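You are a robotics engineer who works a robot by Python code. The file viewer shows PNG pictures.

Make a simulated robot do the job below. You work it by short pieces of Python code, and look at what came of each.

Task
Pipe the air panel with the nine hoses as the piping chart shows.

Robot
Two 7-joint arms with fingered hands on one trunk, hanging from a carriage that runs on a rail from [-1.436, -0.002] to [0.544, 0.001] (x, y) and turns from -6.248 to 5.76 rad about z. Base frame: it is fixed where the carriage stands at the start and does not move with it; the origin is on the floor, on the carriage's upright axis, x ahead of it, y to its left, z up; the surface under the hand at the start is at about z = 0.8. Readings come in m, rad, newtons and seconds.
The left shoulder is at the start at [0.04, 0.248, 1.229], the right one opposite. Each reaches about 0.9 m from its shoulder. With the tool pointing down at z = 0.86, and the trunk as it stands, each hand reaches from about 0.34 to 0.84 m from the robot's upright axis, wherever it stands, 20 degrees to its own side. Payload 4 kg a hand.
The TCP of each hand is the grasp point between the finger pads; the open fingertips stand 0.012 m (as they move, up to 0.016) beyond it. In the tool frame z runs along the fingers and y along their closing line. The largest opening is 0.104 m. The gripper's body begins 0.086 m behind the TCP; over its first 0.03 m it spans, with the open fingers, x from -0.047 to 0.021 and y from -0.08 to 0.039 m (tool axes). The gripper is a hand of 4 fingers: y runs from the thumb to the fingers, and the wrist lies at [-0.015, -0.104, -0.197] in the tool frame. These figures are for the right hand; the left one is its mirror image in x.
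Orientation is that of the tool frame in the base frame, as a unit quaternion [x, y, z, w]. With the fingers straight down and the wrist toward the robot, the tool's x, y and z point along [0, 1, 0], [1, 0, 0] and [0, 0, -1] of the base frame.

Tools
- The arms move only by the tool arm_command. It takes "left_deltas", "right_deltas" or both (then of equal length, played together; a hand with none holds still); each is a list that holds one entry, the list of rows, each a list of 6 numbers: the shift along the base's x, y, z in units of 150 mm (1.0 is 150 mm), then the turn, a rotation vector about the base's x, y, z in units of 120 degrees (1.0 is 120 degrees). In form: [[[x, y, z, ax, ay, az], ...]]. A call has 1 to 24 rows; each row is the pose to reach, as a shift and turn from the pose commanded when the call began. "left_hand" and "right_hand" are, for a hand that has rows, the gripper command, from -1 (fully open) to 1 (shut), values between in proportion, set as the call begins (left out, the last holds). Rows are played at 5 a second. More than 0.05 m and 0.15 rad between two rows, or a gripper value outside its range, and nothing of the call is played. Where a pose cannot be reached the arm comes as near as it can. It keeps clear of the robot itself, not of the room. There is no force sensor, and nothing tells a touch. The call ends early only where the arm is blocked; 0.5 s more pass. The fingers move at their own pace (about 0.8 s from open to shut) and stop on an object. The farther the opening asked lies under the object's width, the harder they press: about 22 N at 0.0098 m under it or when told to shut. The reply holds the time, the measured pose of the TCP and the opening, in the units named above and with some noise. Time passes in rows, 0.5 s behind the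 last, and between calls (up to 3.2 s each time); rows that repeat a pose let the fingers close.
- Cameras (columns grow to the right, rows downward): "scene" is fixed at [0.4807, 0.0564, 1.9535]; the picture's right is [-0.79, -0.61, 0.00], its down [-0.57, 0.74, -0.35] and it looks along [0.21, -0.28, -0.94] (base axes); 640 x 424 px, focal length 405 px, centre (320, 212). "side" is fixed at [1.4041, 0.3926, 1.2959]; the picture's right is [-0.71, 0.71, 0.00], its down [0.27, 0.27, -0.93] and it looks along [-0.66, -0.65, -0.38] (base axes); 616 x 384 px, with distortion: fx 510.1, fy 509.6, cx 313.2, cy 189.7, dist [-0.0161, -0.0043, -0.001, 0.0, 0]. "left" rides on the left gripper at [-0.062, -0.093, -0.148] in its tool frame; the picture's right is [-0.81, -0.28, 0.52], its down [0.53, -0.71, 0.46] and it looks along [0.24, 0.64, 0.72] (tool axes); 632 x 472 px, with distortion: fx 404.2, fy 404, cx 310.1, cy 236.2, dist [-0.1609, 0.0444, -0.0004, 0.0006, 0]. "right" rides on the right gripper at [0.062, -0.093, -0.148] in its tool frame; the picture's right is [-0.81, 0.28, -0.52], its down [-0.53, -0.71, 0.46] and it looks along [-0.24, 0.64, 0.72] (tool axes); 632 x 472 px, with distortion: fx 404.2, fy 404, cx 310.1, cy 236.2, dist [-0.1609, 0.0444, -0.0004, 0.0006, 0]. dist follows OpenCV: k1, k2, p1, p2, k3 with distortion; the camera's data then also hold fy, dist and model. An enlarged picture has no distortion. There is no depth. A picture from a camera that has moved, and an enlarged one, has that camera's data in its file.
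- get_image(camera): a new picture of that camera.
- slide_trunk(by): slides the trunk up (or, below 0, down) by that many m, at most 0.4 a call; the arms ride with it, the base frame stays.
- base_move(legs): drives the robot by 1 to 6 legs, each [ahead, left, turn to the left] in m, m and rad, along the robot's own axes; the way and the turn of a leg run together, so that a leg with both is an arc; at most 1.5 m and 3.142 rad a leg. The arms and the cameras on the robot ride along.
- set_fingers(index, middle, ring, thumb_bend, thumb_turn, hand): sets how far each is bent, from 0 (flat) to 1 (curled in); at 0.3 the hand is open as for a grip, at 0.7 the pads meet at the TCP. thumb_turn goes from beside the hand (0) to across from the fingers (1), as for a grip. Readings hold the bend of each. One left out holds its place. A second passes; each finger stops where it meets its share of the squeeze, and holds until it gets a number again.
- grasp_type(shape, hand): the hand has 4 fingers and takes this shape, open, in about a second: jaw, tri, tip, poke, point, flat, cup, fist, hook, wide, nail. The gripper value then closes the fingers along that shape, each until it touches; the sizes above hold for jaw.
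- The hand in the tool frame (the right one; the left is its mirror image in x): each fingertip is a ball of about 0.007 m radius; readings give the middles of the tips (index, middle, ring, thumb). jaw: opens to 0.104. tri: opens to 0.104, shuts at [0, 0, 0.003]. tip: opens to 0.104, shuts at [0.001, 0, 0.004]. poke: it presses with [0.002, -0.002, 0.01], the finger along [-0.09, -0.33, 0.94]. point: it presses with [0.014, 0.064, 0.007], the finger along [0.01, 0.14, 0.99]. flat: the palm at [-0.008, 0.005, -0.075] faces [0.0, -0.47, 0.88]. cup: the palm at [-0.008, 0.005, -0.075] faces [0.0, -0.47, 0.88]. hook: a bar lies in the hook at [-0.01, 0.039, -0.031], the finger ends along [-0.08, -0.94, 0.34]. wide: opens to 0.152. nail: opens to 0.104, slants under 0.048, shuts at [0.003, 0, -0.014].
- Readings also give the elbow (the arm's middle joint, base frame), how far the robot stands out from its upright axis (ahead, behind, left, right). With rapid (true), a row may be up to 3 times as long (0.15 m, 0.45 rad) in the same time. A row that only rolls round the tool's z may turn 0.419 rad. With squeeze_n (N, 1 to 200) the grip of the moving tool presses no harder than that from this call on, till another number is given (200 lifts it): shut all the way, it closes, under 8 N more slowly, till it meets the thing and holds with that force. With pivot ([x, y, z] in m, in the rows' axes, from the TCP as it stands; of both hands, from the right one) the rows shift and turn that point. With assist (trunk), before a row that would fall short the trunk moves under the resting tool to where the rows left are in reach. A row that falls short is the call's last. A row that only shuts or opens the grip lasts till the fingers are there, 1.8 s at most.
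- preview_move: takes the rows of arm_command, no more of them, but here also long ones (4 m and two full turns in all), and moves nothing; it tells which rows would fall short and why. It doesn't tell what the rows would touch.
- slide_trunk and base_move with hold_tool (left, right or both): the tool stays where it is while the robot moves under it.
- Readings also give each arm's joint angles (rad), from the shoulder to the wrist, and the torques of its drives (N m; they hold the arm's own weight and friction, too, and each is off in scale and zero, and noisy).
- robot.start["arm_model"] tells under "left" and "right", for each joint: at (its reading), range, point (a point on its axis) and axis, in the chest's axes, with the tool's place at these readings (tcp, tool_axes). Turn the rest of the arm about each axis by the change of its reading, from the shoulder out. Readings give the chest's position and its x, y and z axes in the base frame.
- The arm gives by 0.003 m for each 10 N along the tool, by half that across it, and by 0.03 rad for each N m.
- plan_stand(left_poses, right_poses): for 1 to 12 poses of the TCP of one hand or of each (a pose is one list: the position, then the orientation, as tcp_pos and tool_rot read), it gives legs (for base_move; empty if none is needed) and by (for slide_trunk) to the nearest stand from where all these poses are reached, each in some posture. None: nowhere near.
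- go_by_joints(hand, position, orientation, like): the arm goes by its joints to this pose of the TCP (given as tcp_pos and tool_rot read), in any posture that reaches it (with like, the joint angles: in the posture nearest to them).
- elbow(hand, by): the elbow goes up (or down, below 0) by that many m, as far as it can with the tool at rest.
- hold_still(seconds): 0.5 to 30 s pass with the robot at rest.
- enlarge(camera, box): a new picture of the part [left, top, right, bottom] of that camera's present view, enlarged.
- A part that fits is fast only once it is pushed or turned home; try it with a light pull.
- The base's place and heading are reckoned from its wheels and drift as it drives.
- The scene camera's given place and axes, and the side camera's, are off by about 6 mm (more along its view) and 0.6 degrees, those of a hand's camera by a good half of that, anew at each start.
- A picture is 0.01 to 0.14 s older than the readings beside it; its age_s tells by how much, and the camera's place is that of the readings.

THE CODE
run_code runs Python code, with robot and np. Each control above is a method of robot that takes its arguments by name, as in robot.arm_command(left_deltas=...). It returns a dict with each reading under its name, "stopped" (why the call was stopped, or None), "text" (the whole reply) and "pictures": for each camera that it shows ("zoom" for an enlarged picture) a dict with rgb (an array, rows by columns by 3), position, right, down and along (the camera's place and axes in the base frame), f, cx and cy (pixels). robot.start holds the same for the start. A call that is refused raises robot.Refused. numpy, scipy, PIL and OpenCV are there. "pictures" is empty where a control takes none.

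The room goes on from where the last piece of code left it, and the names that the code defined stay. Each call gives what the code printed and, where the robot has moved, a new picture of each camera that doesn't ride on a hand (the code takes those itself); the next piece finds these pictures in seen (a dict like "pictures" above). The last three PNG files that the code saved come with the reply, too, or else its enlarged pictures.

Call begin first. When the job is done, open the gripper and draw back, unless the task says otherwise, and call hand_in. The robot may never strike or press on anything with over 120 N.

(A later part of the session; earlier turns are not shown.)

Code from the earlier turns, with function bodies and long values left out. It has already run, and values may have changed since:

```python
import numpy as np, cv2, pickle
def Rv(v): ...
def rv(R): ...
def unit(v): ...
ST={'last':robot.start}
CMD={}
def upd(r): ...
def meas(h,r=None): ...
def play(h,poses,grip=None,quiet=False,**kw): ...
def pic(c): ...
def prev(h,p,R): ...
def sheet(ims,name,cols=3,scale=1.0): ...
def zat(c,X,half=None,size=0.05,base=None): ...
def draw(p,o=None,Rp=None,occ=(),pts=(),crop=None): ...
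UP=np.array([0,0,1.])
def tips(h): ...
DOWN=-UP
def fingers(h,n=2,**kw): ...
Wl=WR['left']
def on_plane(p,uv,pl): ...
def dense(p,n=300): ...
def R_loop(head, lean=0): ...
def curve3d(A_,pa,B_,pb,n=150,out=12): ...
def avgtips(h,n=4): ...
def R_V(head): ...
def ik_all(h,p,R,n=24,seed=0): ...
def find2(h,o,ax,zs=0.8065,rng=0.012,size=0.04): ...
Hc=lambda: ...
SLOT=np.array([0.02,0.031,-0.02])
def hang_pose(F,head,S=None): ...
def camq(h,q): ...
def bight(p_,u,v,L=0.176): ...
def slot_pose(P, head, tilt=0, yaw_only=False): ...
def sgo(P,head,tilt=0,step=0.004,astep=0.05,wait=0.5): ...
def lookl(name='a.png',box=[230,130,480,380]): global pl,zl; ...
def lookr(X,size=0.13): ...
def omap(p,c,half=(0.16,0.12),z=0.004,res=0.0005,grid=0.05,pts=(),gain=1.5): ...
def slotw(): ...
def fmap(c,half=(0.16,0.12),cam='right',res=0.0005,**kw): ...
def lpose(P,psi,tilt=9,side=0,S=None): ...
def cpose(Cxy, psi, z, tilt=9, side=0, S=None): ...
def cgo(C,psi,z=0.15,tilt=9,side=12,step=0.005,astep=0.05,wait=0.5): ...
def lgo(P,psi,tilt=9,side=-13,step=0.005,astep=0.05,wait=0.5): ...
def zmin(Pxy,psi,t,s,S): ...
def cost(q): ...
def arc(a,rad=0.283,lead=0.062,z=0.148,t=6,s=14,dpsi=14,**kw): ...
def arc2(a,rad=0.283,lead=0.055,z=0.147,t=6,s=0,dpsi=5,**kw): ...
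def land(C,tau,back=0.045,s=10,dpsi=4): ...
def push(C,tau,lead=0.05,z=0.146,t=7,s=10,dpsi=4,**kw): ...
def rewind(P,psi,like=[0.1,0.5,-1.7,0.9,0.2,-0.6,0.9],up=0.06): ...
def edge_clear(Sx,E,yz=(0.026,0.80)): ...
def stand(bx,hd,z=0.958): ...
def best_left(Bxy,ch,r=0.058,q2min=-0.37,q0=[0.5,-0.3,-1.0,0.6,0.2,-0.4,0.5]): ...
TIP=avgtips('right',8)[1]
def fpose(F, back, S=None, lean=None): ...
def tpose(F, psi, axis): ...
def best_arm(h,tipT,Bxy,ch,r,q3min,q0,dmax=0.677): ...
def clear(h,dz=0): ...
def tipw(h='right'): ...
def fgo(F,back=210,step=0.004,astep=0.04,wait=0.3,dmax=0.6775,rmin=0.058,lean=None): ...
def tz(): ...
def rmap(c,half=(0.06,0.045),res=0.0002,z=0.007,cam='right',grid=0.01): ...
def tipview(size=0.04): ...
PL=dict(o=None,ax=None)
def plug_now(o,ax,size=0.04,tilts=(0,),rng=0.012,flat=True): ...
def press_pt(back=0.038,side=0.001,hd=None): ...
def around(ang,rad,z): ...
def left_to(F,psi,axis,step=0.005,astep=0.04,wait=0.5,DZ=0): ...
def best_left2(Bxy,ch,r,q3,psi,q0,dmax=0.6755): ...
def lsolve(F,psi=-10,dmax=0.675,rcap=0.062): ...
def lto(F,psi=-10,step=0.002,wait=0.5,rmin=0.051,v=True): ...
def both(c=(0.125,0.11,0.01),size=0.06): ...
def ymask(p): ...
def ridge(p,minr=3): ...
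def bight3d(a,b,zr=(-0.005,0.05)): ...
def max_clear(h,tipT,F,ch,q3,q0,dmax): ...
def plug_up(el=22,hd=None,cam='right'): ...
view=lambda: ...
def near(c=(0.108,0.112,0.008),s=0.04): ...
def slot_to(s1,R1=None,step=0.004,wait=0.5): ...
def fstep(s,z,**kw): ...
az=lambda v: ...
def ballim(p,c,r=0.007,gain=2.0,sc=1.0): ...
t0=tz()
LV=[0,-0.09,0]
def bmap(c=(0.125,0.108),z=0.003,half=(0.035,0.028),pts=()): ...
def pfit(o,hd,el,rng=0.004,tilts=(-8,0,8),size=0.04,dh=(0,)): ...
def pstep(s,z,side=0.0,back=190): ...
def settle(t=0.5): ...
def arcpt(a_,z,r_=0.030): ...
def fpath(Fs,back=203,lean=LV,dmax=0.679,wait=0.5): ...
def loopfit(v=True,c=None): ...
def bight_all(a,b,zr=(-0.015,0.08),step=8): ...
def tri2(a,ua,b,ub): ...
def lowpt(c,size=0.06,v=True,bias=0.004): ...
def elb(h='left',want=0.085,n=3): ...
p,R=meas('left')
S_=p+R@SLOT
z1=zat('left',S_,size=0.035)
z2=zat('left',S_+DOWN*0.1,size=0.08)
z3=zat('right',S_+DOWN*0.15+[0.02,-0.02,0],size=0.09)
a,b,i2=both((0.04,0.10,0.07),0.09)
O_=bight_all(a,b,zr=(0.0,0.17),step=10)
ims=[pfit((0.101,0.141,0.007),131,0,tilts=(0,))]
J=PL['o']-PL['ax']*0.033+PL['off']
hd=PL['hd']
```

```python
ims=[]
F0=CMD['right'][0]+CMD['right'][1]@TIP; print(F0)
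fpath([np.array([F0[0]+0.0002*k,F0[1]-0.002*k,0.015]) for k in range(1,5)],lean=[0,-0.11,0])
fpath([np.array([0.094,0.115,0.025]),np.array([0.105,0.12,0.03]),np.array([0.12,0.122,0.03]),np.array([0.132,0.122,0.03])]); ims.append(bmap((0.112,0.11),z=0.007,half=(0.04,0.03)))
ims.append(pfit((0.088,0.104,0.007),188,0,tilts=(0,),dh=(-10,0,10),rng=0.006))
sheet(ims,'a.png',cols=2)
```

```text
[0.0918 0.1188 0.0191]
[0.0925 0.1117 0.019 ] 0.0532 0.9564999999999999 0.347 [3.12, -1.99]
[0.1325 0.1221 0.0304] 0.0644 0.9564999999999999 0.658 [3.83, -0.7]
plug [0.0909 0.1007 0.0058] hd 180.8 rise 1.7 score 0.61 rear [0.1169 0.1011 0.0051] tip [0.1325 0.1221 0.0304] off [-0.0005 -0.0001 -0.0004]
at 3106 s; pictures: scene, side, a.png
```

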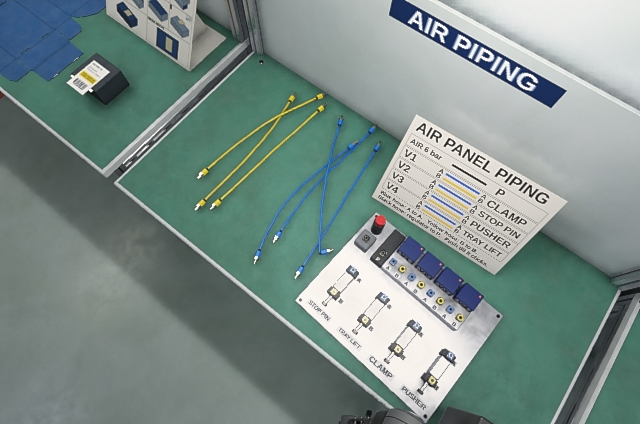

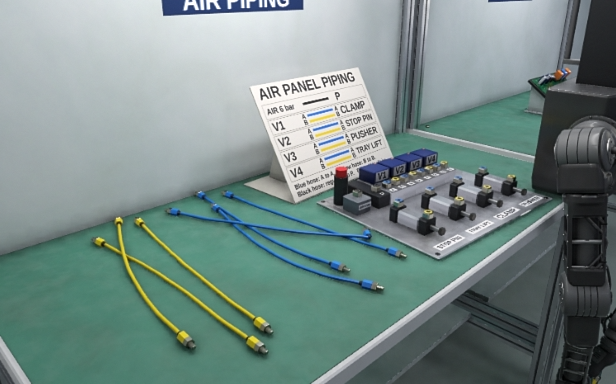

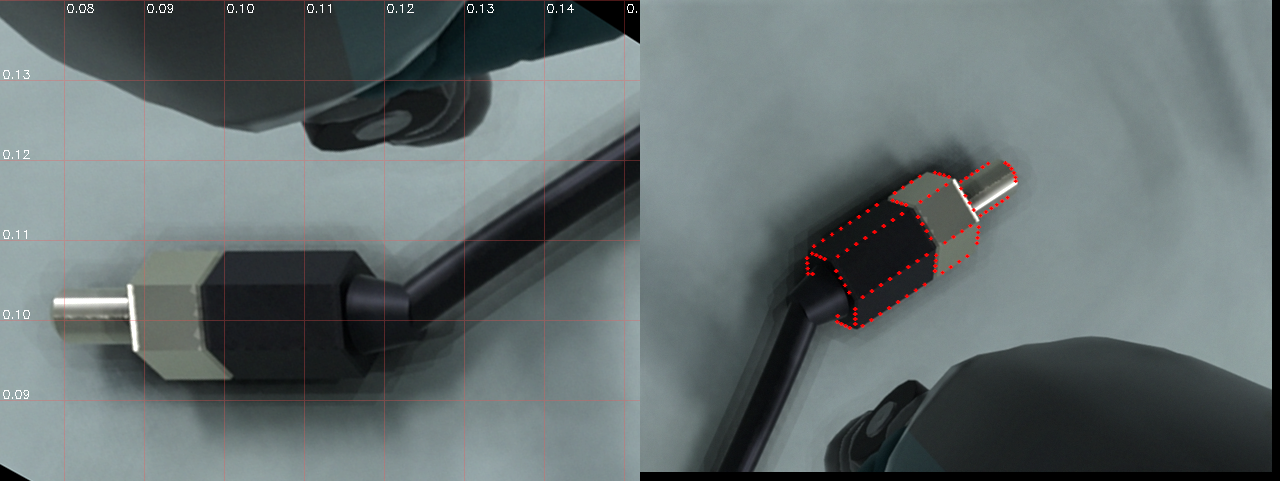

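```python
AX7=unit([0,0.6016,0.7988])
def lmove(s1,axis=None,twist=0,step=0.008,n=3,wait=0.5,cmin=0.052,want=0.075):
    p,R=CMD['left']; s0=p+R@SLOT; R1=R
    if axis is not None:
        a0=R@AX7; an=unit(axis); w=np.cross(a0,an); R1=Rv(w/max(np.linalg.norm(w),1e-9)*np.arcsin(np.linalg.norm(w)))@R
    if twist: R1=Rv(-(R1@AX7)*np.radians(twist))@R1
    w=rv(R1@R.T); s1=np.array(s1,float); N=max(1,int(np.ceil(max(np.linalg.norm(s1-s0)/step,np.linalg.norm(w)/0.05))))
    poses=[(s0+(s1-s0)*k/N-Rv(w*k/N)@R@SLOT,Rv(w*k/N)@R) for k in range(1,N+1)]
    for i in range(0,N,n):
        if clear('left')<want and ST['last']['left_joint angles'][2]>-2.3: upd(robot.elbow(hand='left',by=0.015))
        r=play('left',poses[i:i+n])
        if r['bad'] or tz()<t0-0.0015 or clear('left')<cmin:
            print('STOP',clear('left'),tz(),r['left_joint angles']); upd(robot.elbow(hand='left',by=0.015)); raise RuntimeError('left')
    if wait: settle(wait)
    print('slot',np.round(slotw(),4),'clear',clear('left'),tz(),ST['last']['left_joint angles'],ST['last']['left_joint torques'][:2])
print(CMD['left'][1]@AX7)
lmove((0.05,0.09,0.192),axis=(0.42,-0.32,-0.85),twist=8,wait=2)
a,b,i2=both((0.06,0.10,0.03),0.07)
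O_=bight_all(a,b,zr=(0.0,0.07),step=10); print(np.round(O_[np.argsort(O_[:,1]),:4],4))
sheet([draw(a,pts=list(O_[:,:3])),draw(b,pts=list(O_[:,:3]))],'a.png')
```

```text
[ 0.4002 -0.1701 -0.9005]
slot [0.0491 0.0838 0.1917] clear 0.0671 0.9564999999999999 [0.51, 0.023, -2.218, 0.932, -1.487, 0.347, 1.977] [5.52, -2.57]
[[0.0267 0.0607 0.0205 0.0046]
 [0.0275 0.0616 0.02   0.0047]
 [0.0285 0.063  0.019  0.0047]
 [0.0296 0.0645 0.018  0.0047]
 [0.0312 0.0664 0.0165 0.0048]
 [0.0323 0.0678 0.016  0.0048]
 [0.0327 0.0687 0.015  0.0048]
 [0.0348 0.0713 0.014  0.0048]
 [0.0357 0.0732 0.013  0.0048]
 [0.0371 0.0752 0.0125 0.0048]
 [0.0381 0.0763 0.0125 0.0047]
 [0.0386 0.0774 0.012  0.0048]
 [0.0398 0.0789 0.0115 0.0048]]
at 3115 s; pictures: scene, side, a.png
```

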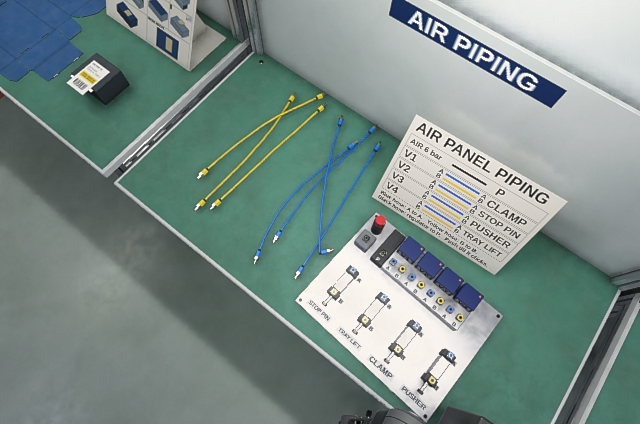

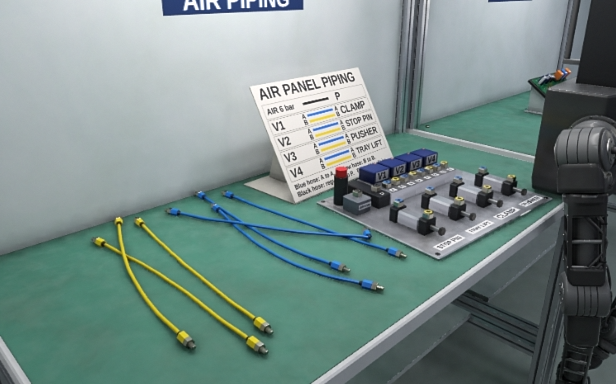

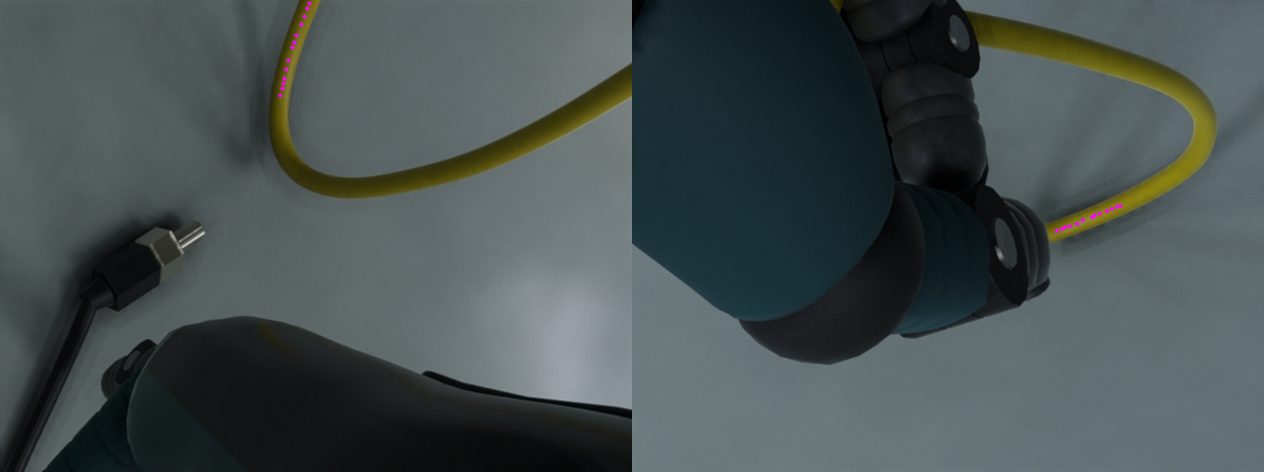

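```python
lmove((0.055,0.105,0.194),axis=(0.42,-0.25,-0.87),twist=35,wait=3,n=4)
def lookloop(c,size=0.07,zr=(-0.005,0.06)):
    a,b,i2=both(c,size); O_=bight_all(a,b,zr=zr,step=10)
    if len(O_): print(np.round(O_[np.argsort(O_[:,1]),:4],4)[::2])
    return [np.clip(draw(a,pts=list(O_[:,:3]) if len(O_) else [])*1.4,0,255),np.clip(draw(b,pts=list(O_[:,:3]) if len(O_) else [])*1.4,0,255)]
sheet(lookloop((0.06,0.10,0.03)),'a.png'); print(pic('left')['position'])
```

```text
slot [0.0545 0.0989 0.1935] clear 0.08 0.9564999999999999 [0.635, -0.075, -2.489, 0.99, -1.581, 0.154, 2.962] [6.63, -3.09]
[[0.0606 0.0495 0.028  0.005 ]
 [0.0601 0.0528 0.024  0.005 ]
 [0.0599 0.0542 0.0215 0.0049]
 [0.0595 0.0547 0.0215 0.005 ]
 [0.0587 0.0576 0.018  0.0051]
 [0.0578 0.0616 0.0145 0.0051]
 [0.0563 0.0666 0.01   0.0051]
 [0.0547 0.0729 0.006  0.0051]
 [0.053  0.0797 0.004  0.0038]]
[-0.0292  0.0642  0.3675]
at 3129 s; pictures: scene, side, a.png
```

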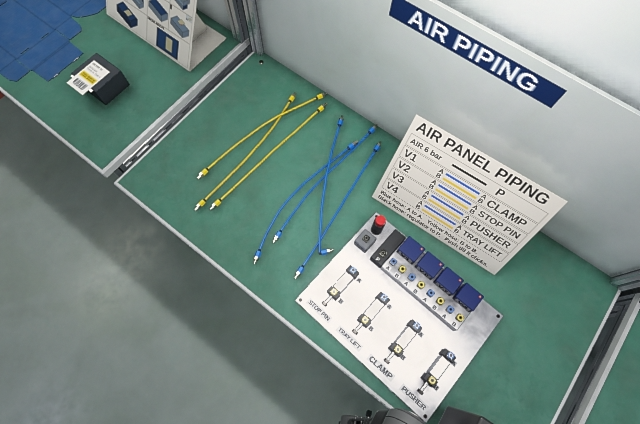

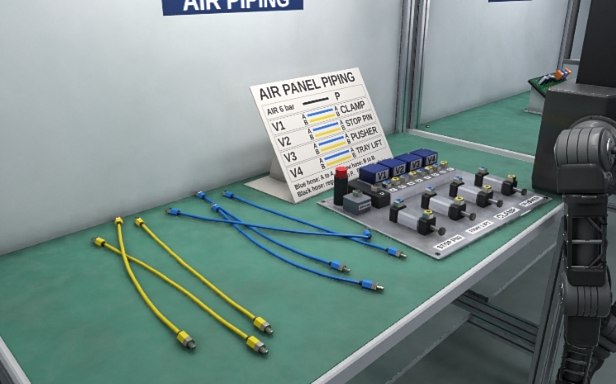

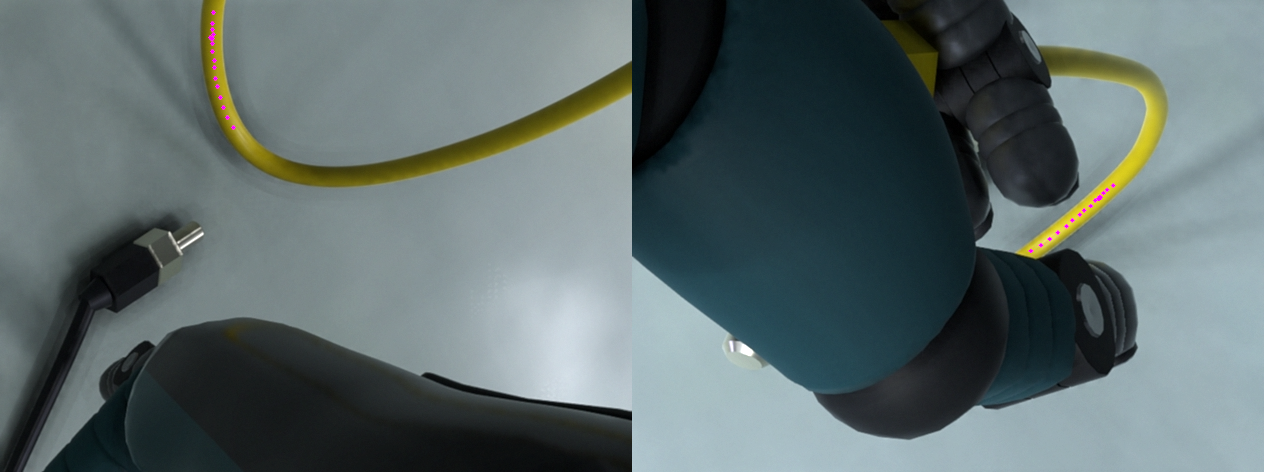

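```python
ims=[bmap((0.07,0.1),z=0.003,half=(0.04,0.03))]
lmove((0.068,0.121,0.196),wait=2)
ims.append(bmap((0.07,0.1),z=0.003,half=(0.04,0.03)))
sheet(ims+lookloop((0.065,0.10,0.02)),'a.png',cols=2)
```

```text
slot [0.068  0.1138 0.1965] clear 0.0758 0.9564999999999999 [0.592, -0.047, -2.34, 0.951, -1.581, 0.25, 2.834] [6.48, -3.09]
[[0.0573 0.0544 0.0365 0.005 ]
 [0.0559 0.057  0.034  0.005 ]
 [0.0538 0.0611 0.0295 0.0051]
 [0.0507 0.067  0.0245 0.0051]]
at 3136 s; pictures: scene, side, a.png
```

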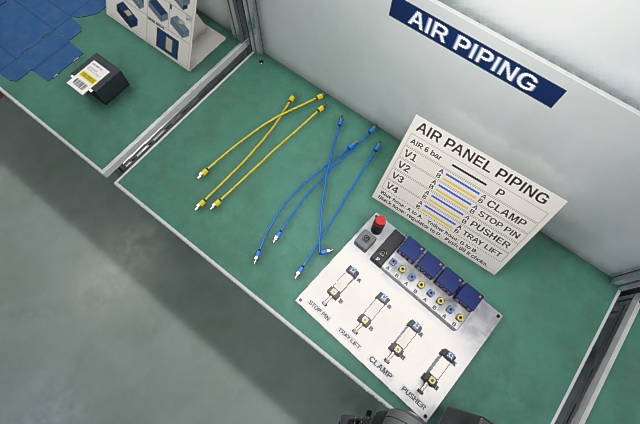

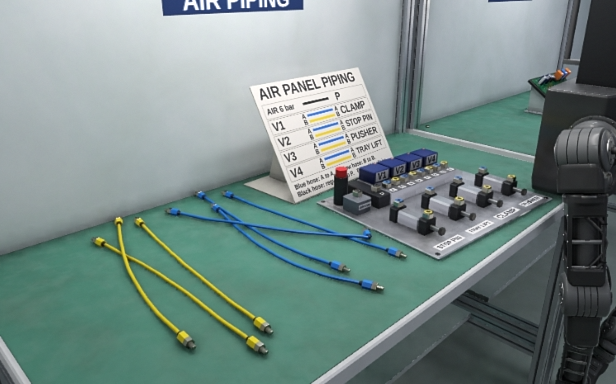

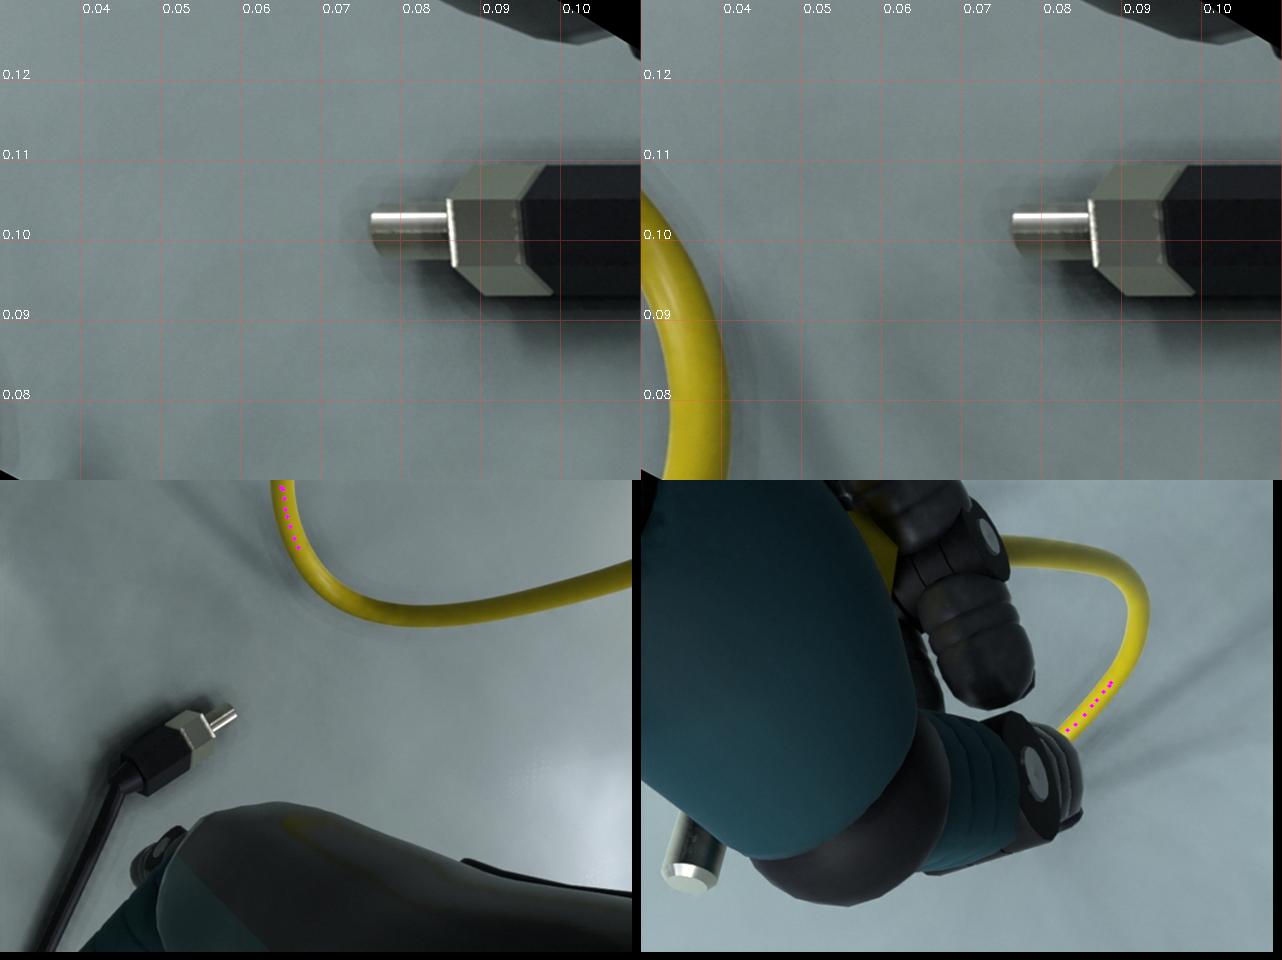

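```python
ims=[];ims2=[]
for k in range(6):
    ims.append(np.clip(pic('right')['rgb'][:236,316:]*1.5,0,255)); ims2.append(np.clip(pic('left')['rgb'][200:436,150:466]*1.5,0,255)); settle(0.5 if k<3 else 2.1)
sheet(ims+ims2,'a.png',cols=6,scale=0.8)
```

```text
at 3148 s; pictures: scene, side, a.png
```

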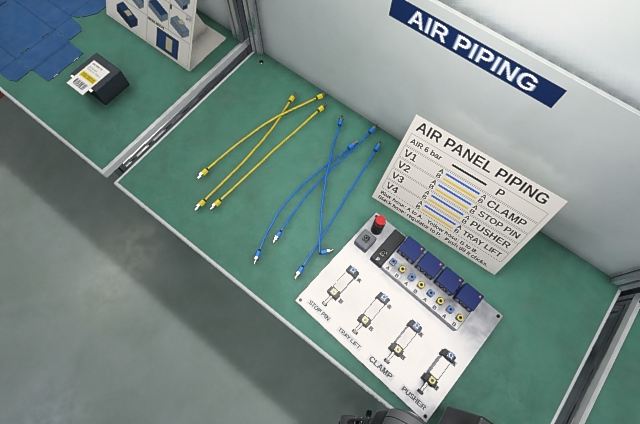

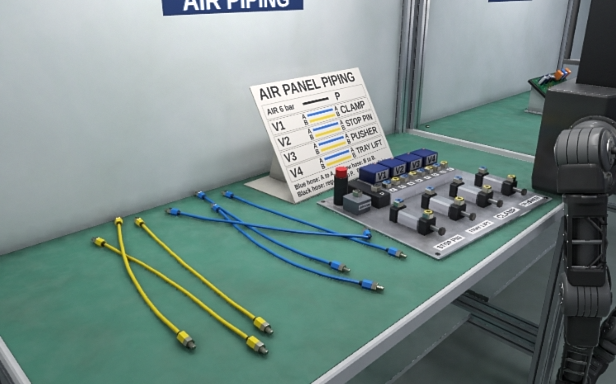

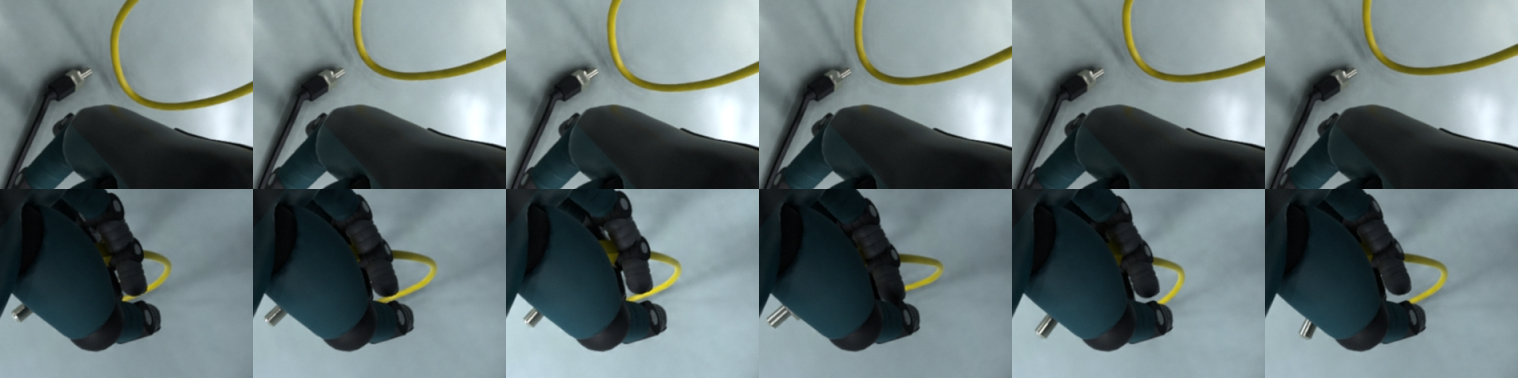

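```python
print(fingers('left',1,index=0.75,middle=0.75,ring=0.75),ST['last']['left_bend'])
def series(n=6,dts=(0.5,0.6,0.7,2.1,2.1,0.5)):
    ims=[];ims2=[]
    for k in range(n):
        ims.append(np.clip(pic('right')['rgb'][:236,316:]*1.5,0,255)); ims2.append(np.clip(pic('left')['rgb'][200:436,150:466]*1.5,0,255))
        if k<n-1: settle(dts[k])
    sheet(ims+ims2,'a.png',cols=n,scale=0.8)
series()
```

```text
[[-0.0045 -0.0034 -0.0071]
 [ 0.0106 -0.0004 -0.0047]
 [ 0.0245 -0.0068 -0.0127]
 [ 0.     -0.0249  0.003 ]] [0.76, 0.74, 0.77, 0.58, 1.0]
at 3160 s; pictures: scene, side, a.png
```

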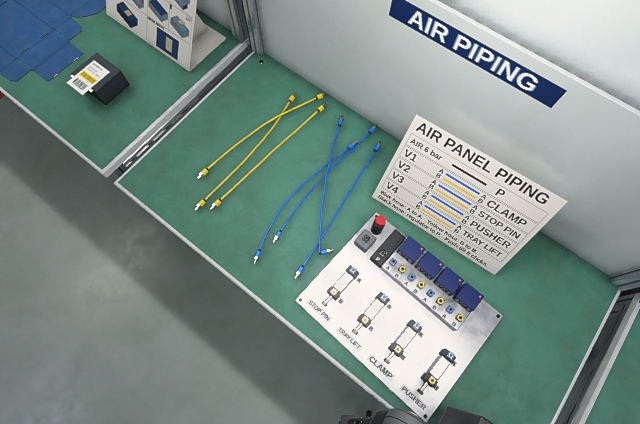

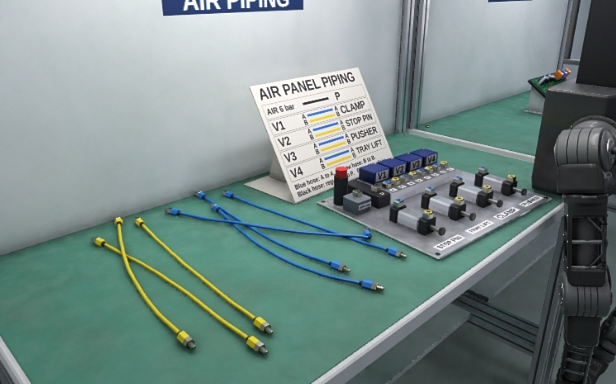

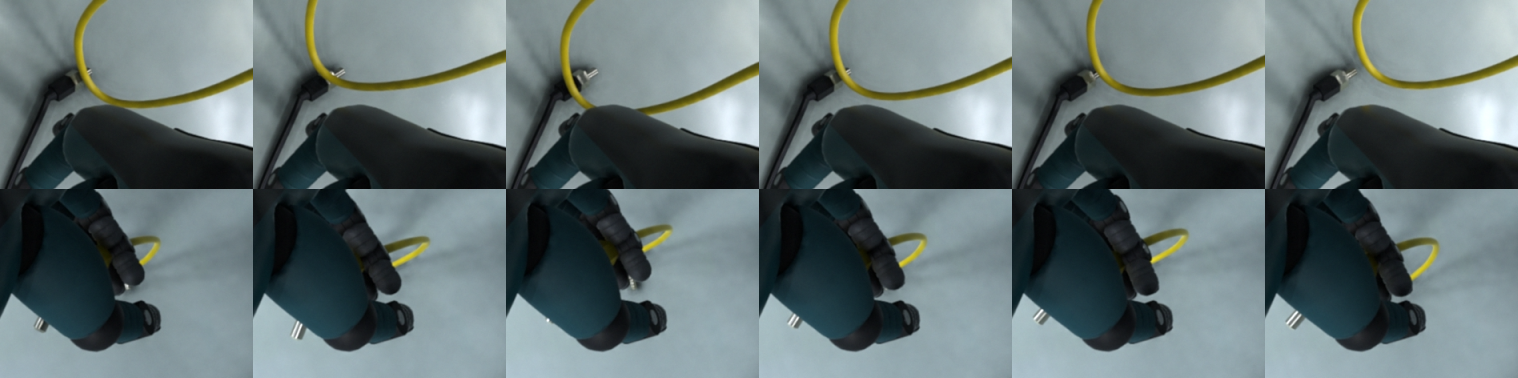

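```python
lmove((0.045,0.118,0.200),wait=0)
print(fingers('left',1,middle=0.69,index=0.77),ST['last']['left_bend'])
series()
```

```text
slot [0.0445 0.114  0.1994] clear 0.077 0.9564999999999999 [0.604, 0.035, -2.304, 1.035, -1.709, 0.255, 2.904] [6.62, -3.06]
[[-0.0062 -0.0081 -0.0075]
 [ 0.0093  0.008   0.0039]
 [ 0.0251 -0.0102 -0.015 ]
 [ 0.     -0.0249  0.003 ]] [0.77, 0.69, 0.78, 0.58, 1.0]
at 3172 s; pictures: scene, side, a.png
```

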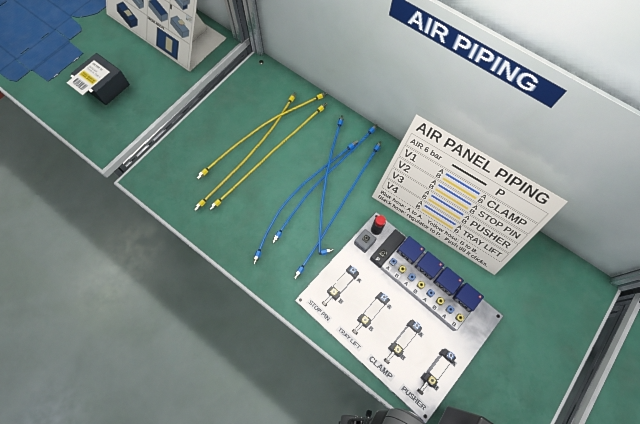

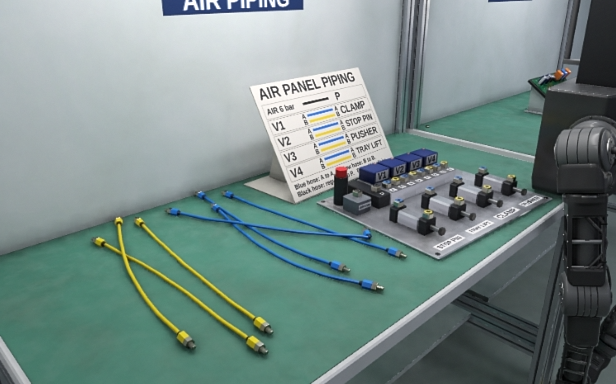

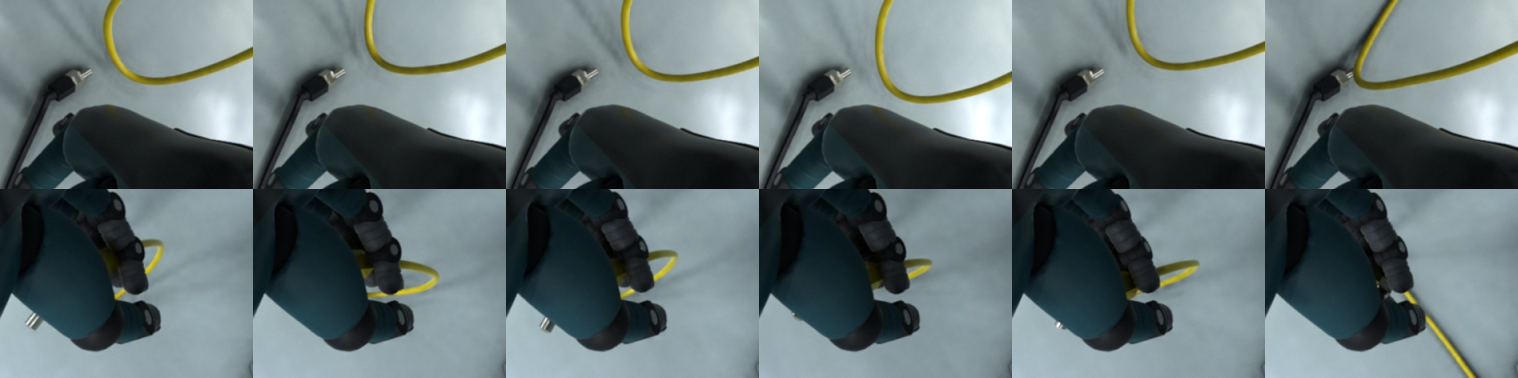

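```python
i0=[pic('left'),pic('right')]
print(fingers('left',1,middle=0.76),ST['last']['left_bend'])
sheet([np.clip(i['rgb']*1.4,0,255) for i in i0+[pic('left'),pic('right')]],'a.png',cols=2)
```

```text
[[-0.005  -0.0077 -0.0082]
 [ 0.0098 -0.0037 -0.0064]
 [ 0.0242 -0.0061 -0.0097]
 [ 0.0006 -0.024   0.0033]] [0.77, 0.75, 0.76, 0.58, 1.0]
at 3174 s; pictures: scene, side, a.png
```

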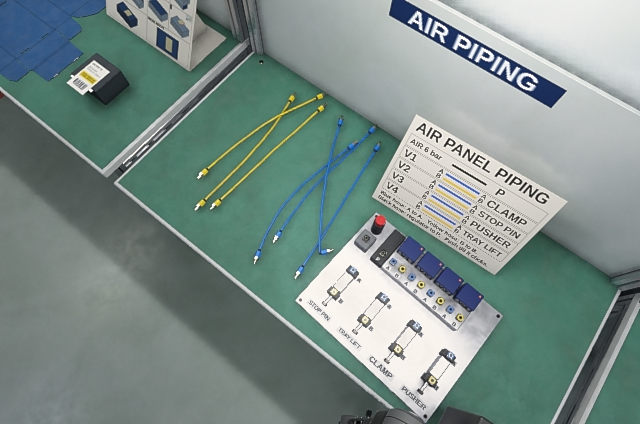

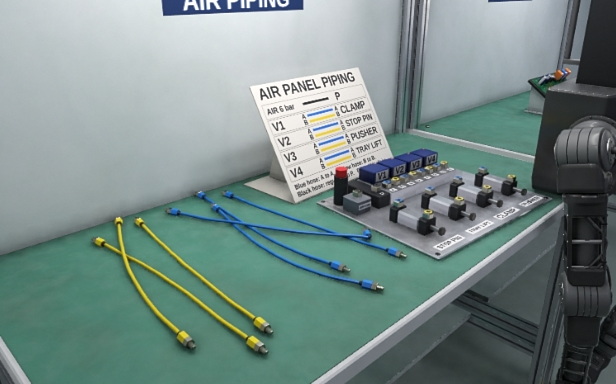

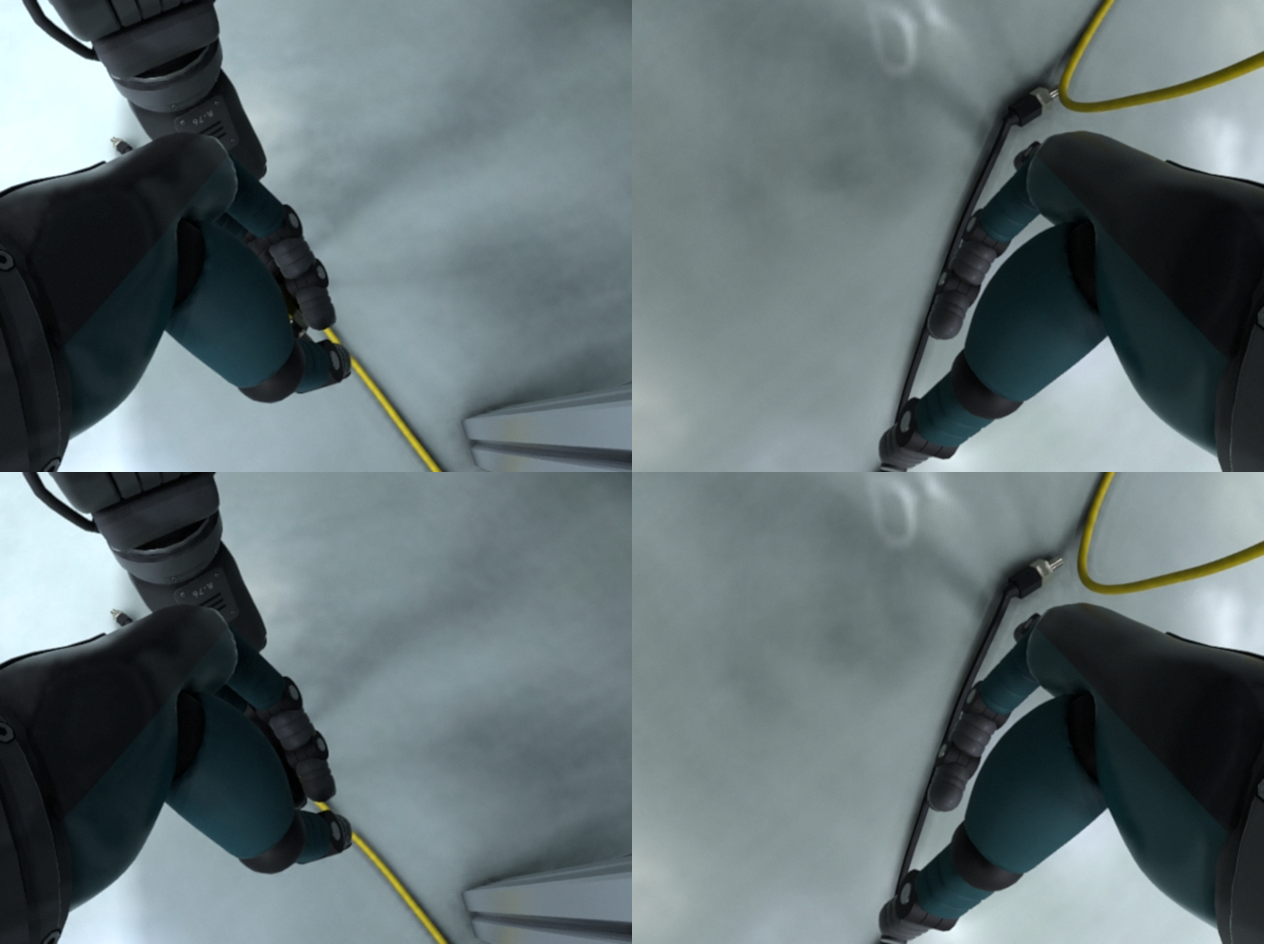

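```python
print(fingers('left',1,index=0.82,middle=0.80,ring=0.80),ST['last']['left_bend'])
upd(robot.elbow(hand='left',by=0.015))
p,R=CMD['left']; W_=p+R@Wl; ax7=R@AX7; ims=[]
for k in range(8):
    R0_=CMD['left'][1]; W1=W_+UP*0.004*(k+1); poses=[(W1-Rv(ax7*a_)@R0_@Wl,Rv(ax7*a_)@R0_) for a_ in np.linspace(0,np.radians(25),4)[1:]]
    r=play('left',poses); c1=clear('left'); print(k,r['left_joint angles'],c1,tz(),np.round(slotw(),3),elb(want=0.08,n=1),r['left_bend'])
    ims.append(np.clip(pic('left')['rgb']*1.4,0,255))
    if r['bad'] or tz()<t0-0.0015 or c1<0.058: break
sheet(ims,'a.png',cols=4,scale=0.6)
```

```text
[[-0.005  -0.0137 -0.0165]
 [ 0.01   -0.0089 -0.0139]
 [ 0.0252 -0.0123 -0.0205]
 [-0.0004 -0.0244  0.003 ]] [0.81, 0.79, 0.8, 0.58, 1.0]
0 [0.581, 0.059, -2.232, 1.045, -1.749, 0.314, 2.443] 0.0757 0.9564999999999999 [0.047 0.111 0.205] 0.0835 [0.82, 0.79, 0.8, 0.58, 1.0]
1 [0.579, 0.08, -2.199, 1.08, -1.831, 0.353, 2.058] 0.0748 0.9564999999999999 [0.047 0.111 0.211] 0.0823 [0.82, 0.79, 0.8, 0.58, 1.0]
2 [0.576, 0.094, -2.173, 1.112, -1.922, 0.386, 1.696] 0.0735 0.9564999999999999 [0.047 0.11  0.216] 0.084 [0.82, 0.79, 0.8, 0.58, 1.0]
3 [0.578, 0.103, -2.164, 1.133, -1.972, 0.405, 1.304] 0.0738 0.9564999999999999 [0.047 0.107 0.219] 0.0849 [0.82, 0.79, 0.8, 0.58, 1.0]
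4 [0.585, 0.112, -2.162, 1.164, -2.051, 0.419, 0.946] 0.0757 0.9564999999999999 [0.047 0.106 0.223] 0.0859 [0.82, 0.79, 0.8, 0.58, 1.0]
5 [0.602, 0.112, -2.183, 1.192, -2.107, 0.41, 0.592] 0.0782 0.9564999999999999 [0.045 0.104 0.227] 0.0862 [0.82, 0.79, 0.8, 0.58, 1.0]
6 [0.628, 0.112, -2.217, 1.223, -2.169, 0.4, 0.246] 0.0807 0.9564999999999999 [0.043 0.104 0.23 ] 0.0807 [0.82, 0.79, 0.8, 0.58, 1.0]
7 [0.545, 0.183, -2.066, 1.253, -2.239, 0.466, -0.276] 0.0701 0.9564999999999999 [0.041 0.103 0.234] 0.0807 [0.82, 0.79, 0.8, 0.58, 1.0]
at 3191 s; pictures: scene, side, a.png
```

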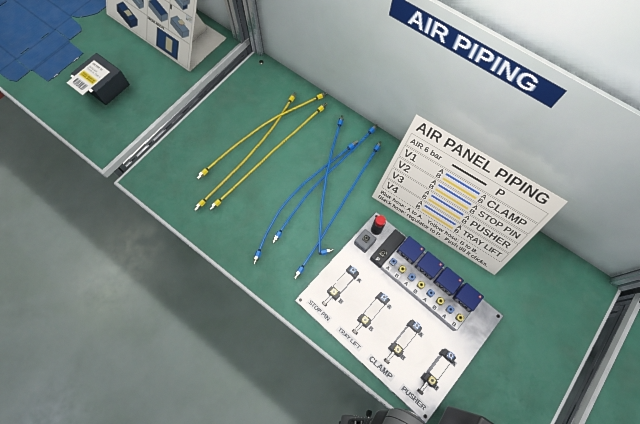

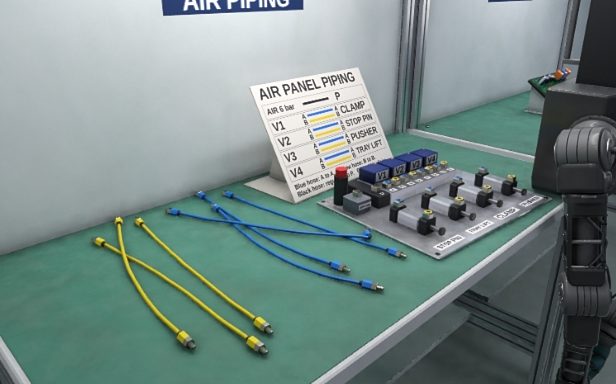

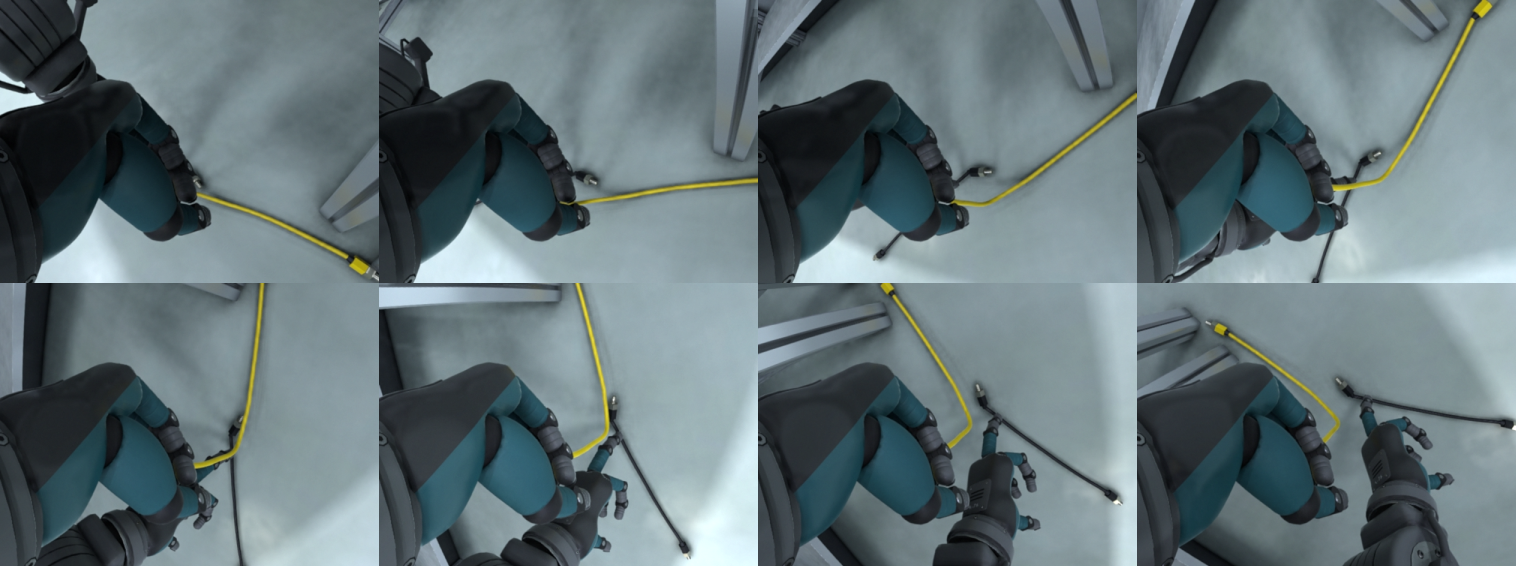

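```python
print(fingers('left',1,thumb_turn=0.0,thumb_bend=0.45),ST['last']['left_bend'])
print(np.round(tips('left'),3), np.round(slotw(),3), tipw())
p,R=CMD['left']; print(az(R@np.array([0,-0.8,0.6])))
R1=Rv((R@AX7)*np.radians(15))@R
for x_ in (0.06,0.07,0.08,0.09,0.10,0.11,0.12):
    print(x_,prev('left',np.array([x_,0.115,0.19])-R1@SLOT,R1)[:260])
sheet([pic('left'),pic('right')],'a.png')
```

```text
[[-0.0052 -0.0144 -0.0195]
 [ 0.0101 -0.0081 -0.0148]
 [ 0.0252 -0.0123 -0.0205]
 [-0.0306 -0.0424  0.    ]] [0.82, 0.79, 0.8, 0.53, 0.81]
[[0.067 0.132 0.269]
 [0.066 0.115 0.264]
 [0.061 0.102 0.273]
 [0.1   0.156 0.28 ]] [0.042 0.102 0.234] [0.1333 0.1223 0.0303]
-1.2
0.06 every row is in reach
left fingertips at the last pose, as now bent (base frame): [[0.088, 0.129, 0.228], [0.083, 0.114, 0.222], [0.075, 0.102, 0.229], [0.125, 0.144, 0.245]]
0.07 left hand would fall short: row 1 (row 1: the arm would meet the other arm; short by 0.025 m and 0.14 rad; no clear posture reaches the last pose from here; it does with the tool turned by [0.227, -0.052, 0.471] rad about the base axes; with assist the robot l
0.08 left hand would fall short: row 1 (row 1: the arm would meet the other arm; short by 0.034 m and 0.175 rad; no clear posture reaches the last pose from here; with assist the robot looks for a place from which the rows are in reach)
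left fingertips at the last 
0.09 left hand would fall short: row 1 (row 1: the arm would meet the other arm; short by 0.044 m and 0.192 rad; no clear posture reaches the last pose from here; with assist the robot looks for a place from which the rows are in reach)
left fingertips at the last 
0.1 left hand would fall short: row 1 (row 1: the arm would meet the other arm; short by 0.052 m and 0.192 rad; no clear posture reaches the last pose from here; with assist the robot looks for a place from which the rows are in reach)
left fingertips at the last 
0.11 left hand would fall short: row 1 (row 1: the arm would meet the other arm; short by 0.061 m and 0.209 rad; no clear posture reaches the last pose from here; with assist the robot looks for a place from which the rows are in reach)
left fingertips at the last 
0.12 left hand would fall short: row 1 (row 1: the arm would meet the other arm; short by 0.069 m and 0.209 rad; no clear posture reaches the last pose from here; with assist the robot looks for a place from which the rows are in reach)
left fingertips at the last
at 3193 s; pictures: scene, side, a.png
```

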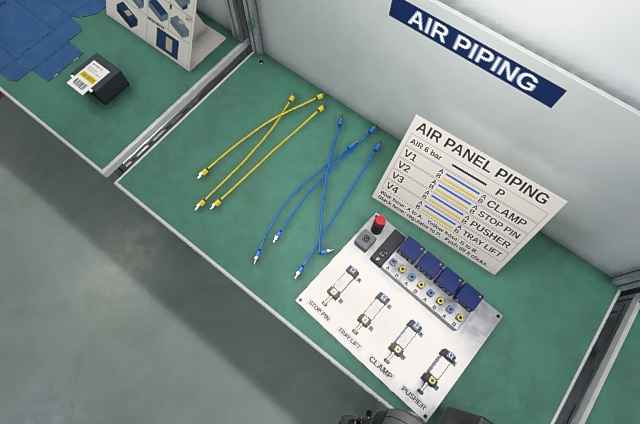

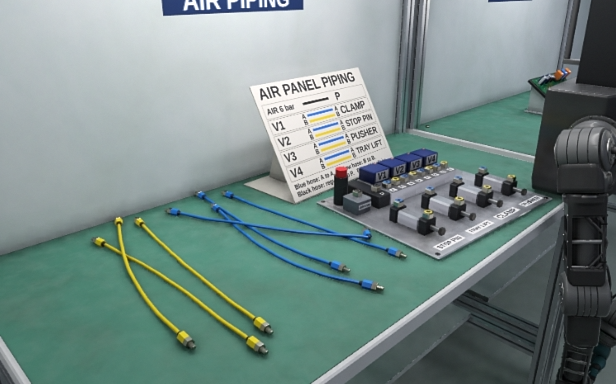

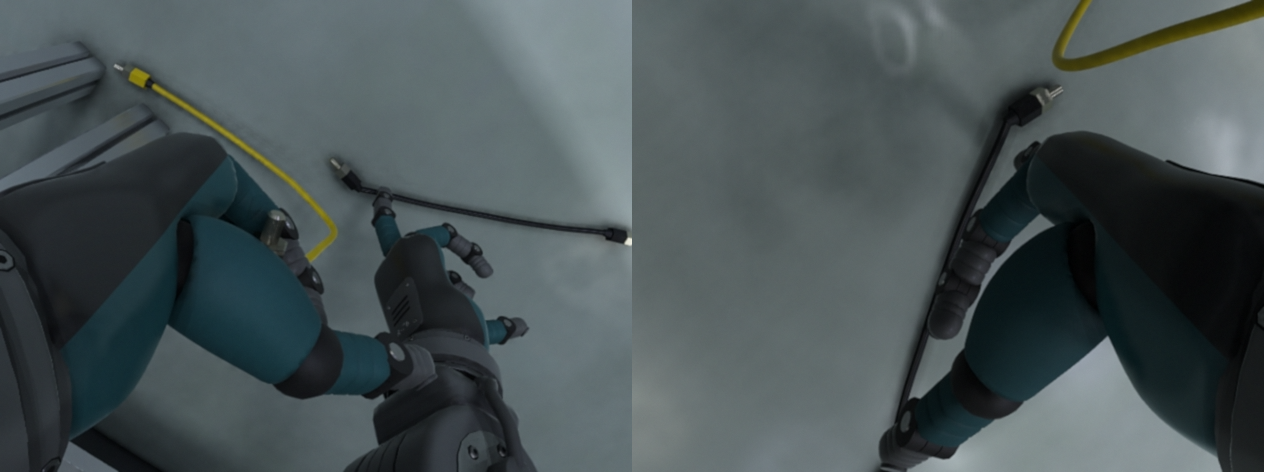

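```python
lmove((0.015,0.118,0.232),wait=0)
for k in range(5):
    T_=fingers('left',1,thumb_turn=0.0,thumb_bend=0.5); print(T_[3],ST['last']['left_bend'])
    if ST['last']['left_bend'][4]<0.05: break
p,R=CMD['left']
for tw in (0,-25,-50,-75):
    R1=Rv(-(R@AX7)*np.radians(tw))@R
    for x_ in (0.06,0.07,0.08,0.09,0.10,0.11,0.12):
        t_=prev('left',np.array([x_,0.11,0.185])-R1@SLOT,R1)
        if not t_.startswith('every'): break
    print(tw,az(R1@np.array([0,-0.8,0.6])),x_,t_[:130])
sheet([pic('left'),pic('right')],'a.png')
```

```text
slot [0.0142 0.1136 0.2316] clear 0.0792 0.9564999999999999 [0.616, 0.218, -2.15, 1.286, -2.187, 0.401, -0.262] [7.21, -1.67]
[-0.0796 -0.0263 -0.0276] [0.82, 0.79, 0.8, 0.43, 0.42]
[-0.0997 -0.007  -0.0697] [0.82, 0.79, 0.8, 0.41, 0.05]
[-0.1    -0.0056 -0.0711] [0.82, 0.79, 0.8, 0.41, 0.04]
0 -1.2 0.12 every row is in reach
left fingertips at the last pose, as now bent (base frame): [[0.145, 0.134, 0.219], [0.143, 0.118, 0.215], [
-25 -29.2 0.12 every row is in reach
left fingertips at the last pose, as now bent (base frame): [[0.148, 0.117, 0.226], [0.142, 0.103, 0.219], [
-50 -57.5 0.11 left hand would fall short: row 3 (row 3: the arm would meet the robot's body; short by 0.004 m and 0.035 rad; no clear posture re
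-75 -83.3 0.06 left hand would fall short: row 5 (row 5: the arm would meet the other arm; short by 0.007 m and 0.14 rad; no clear posture reache
at 3199 s; pictures: scene, side, a.png
```

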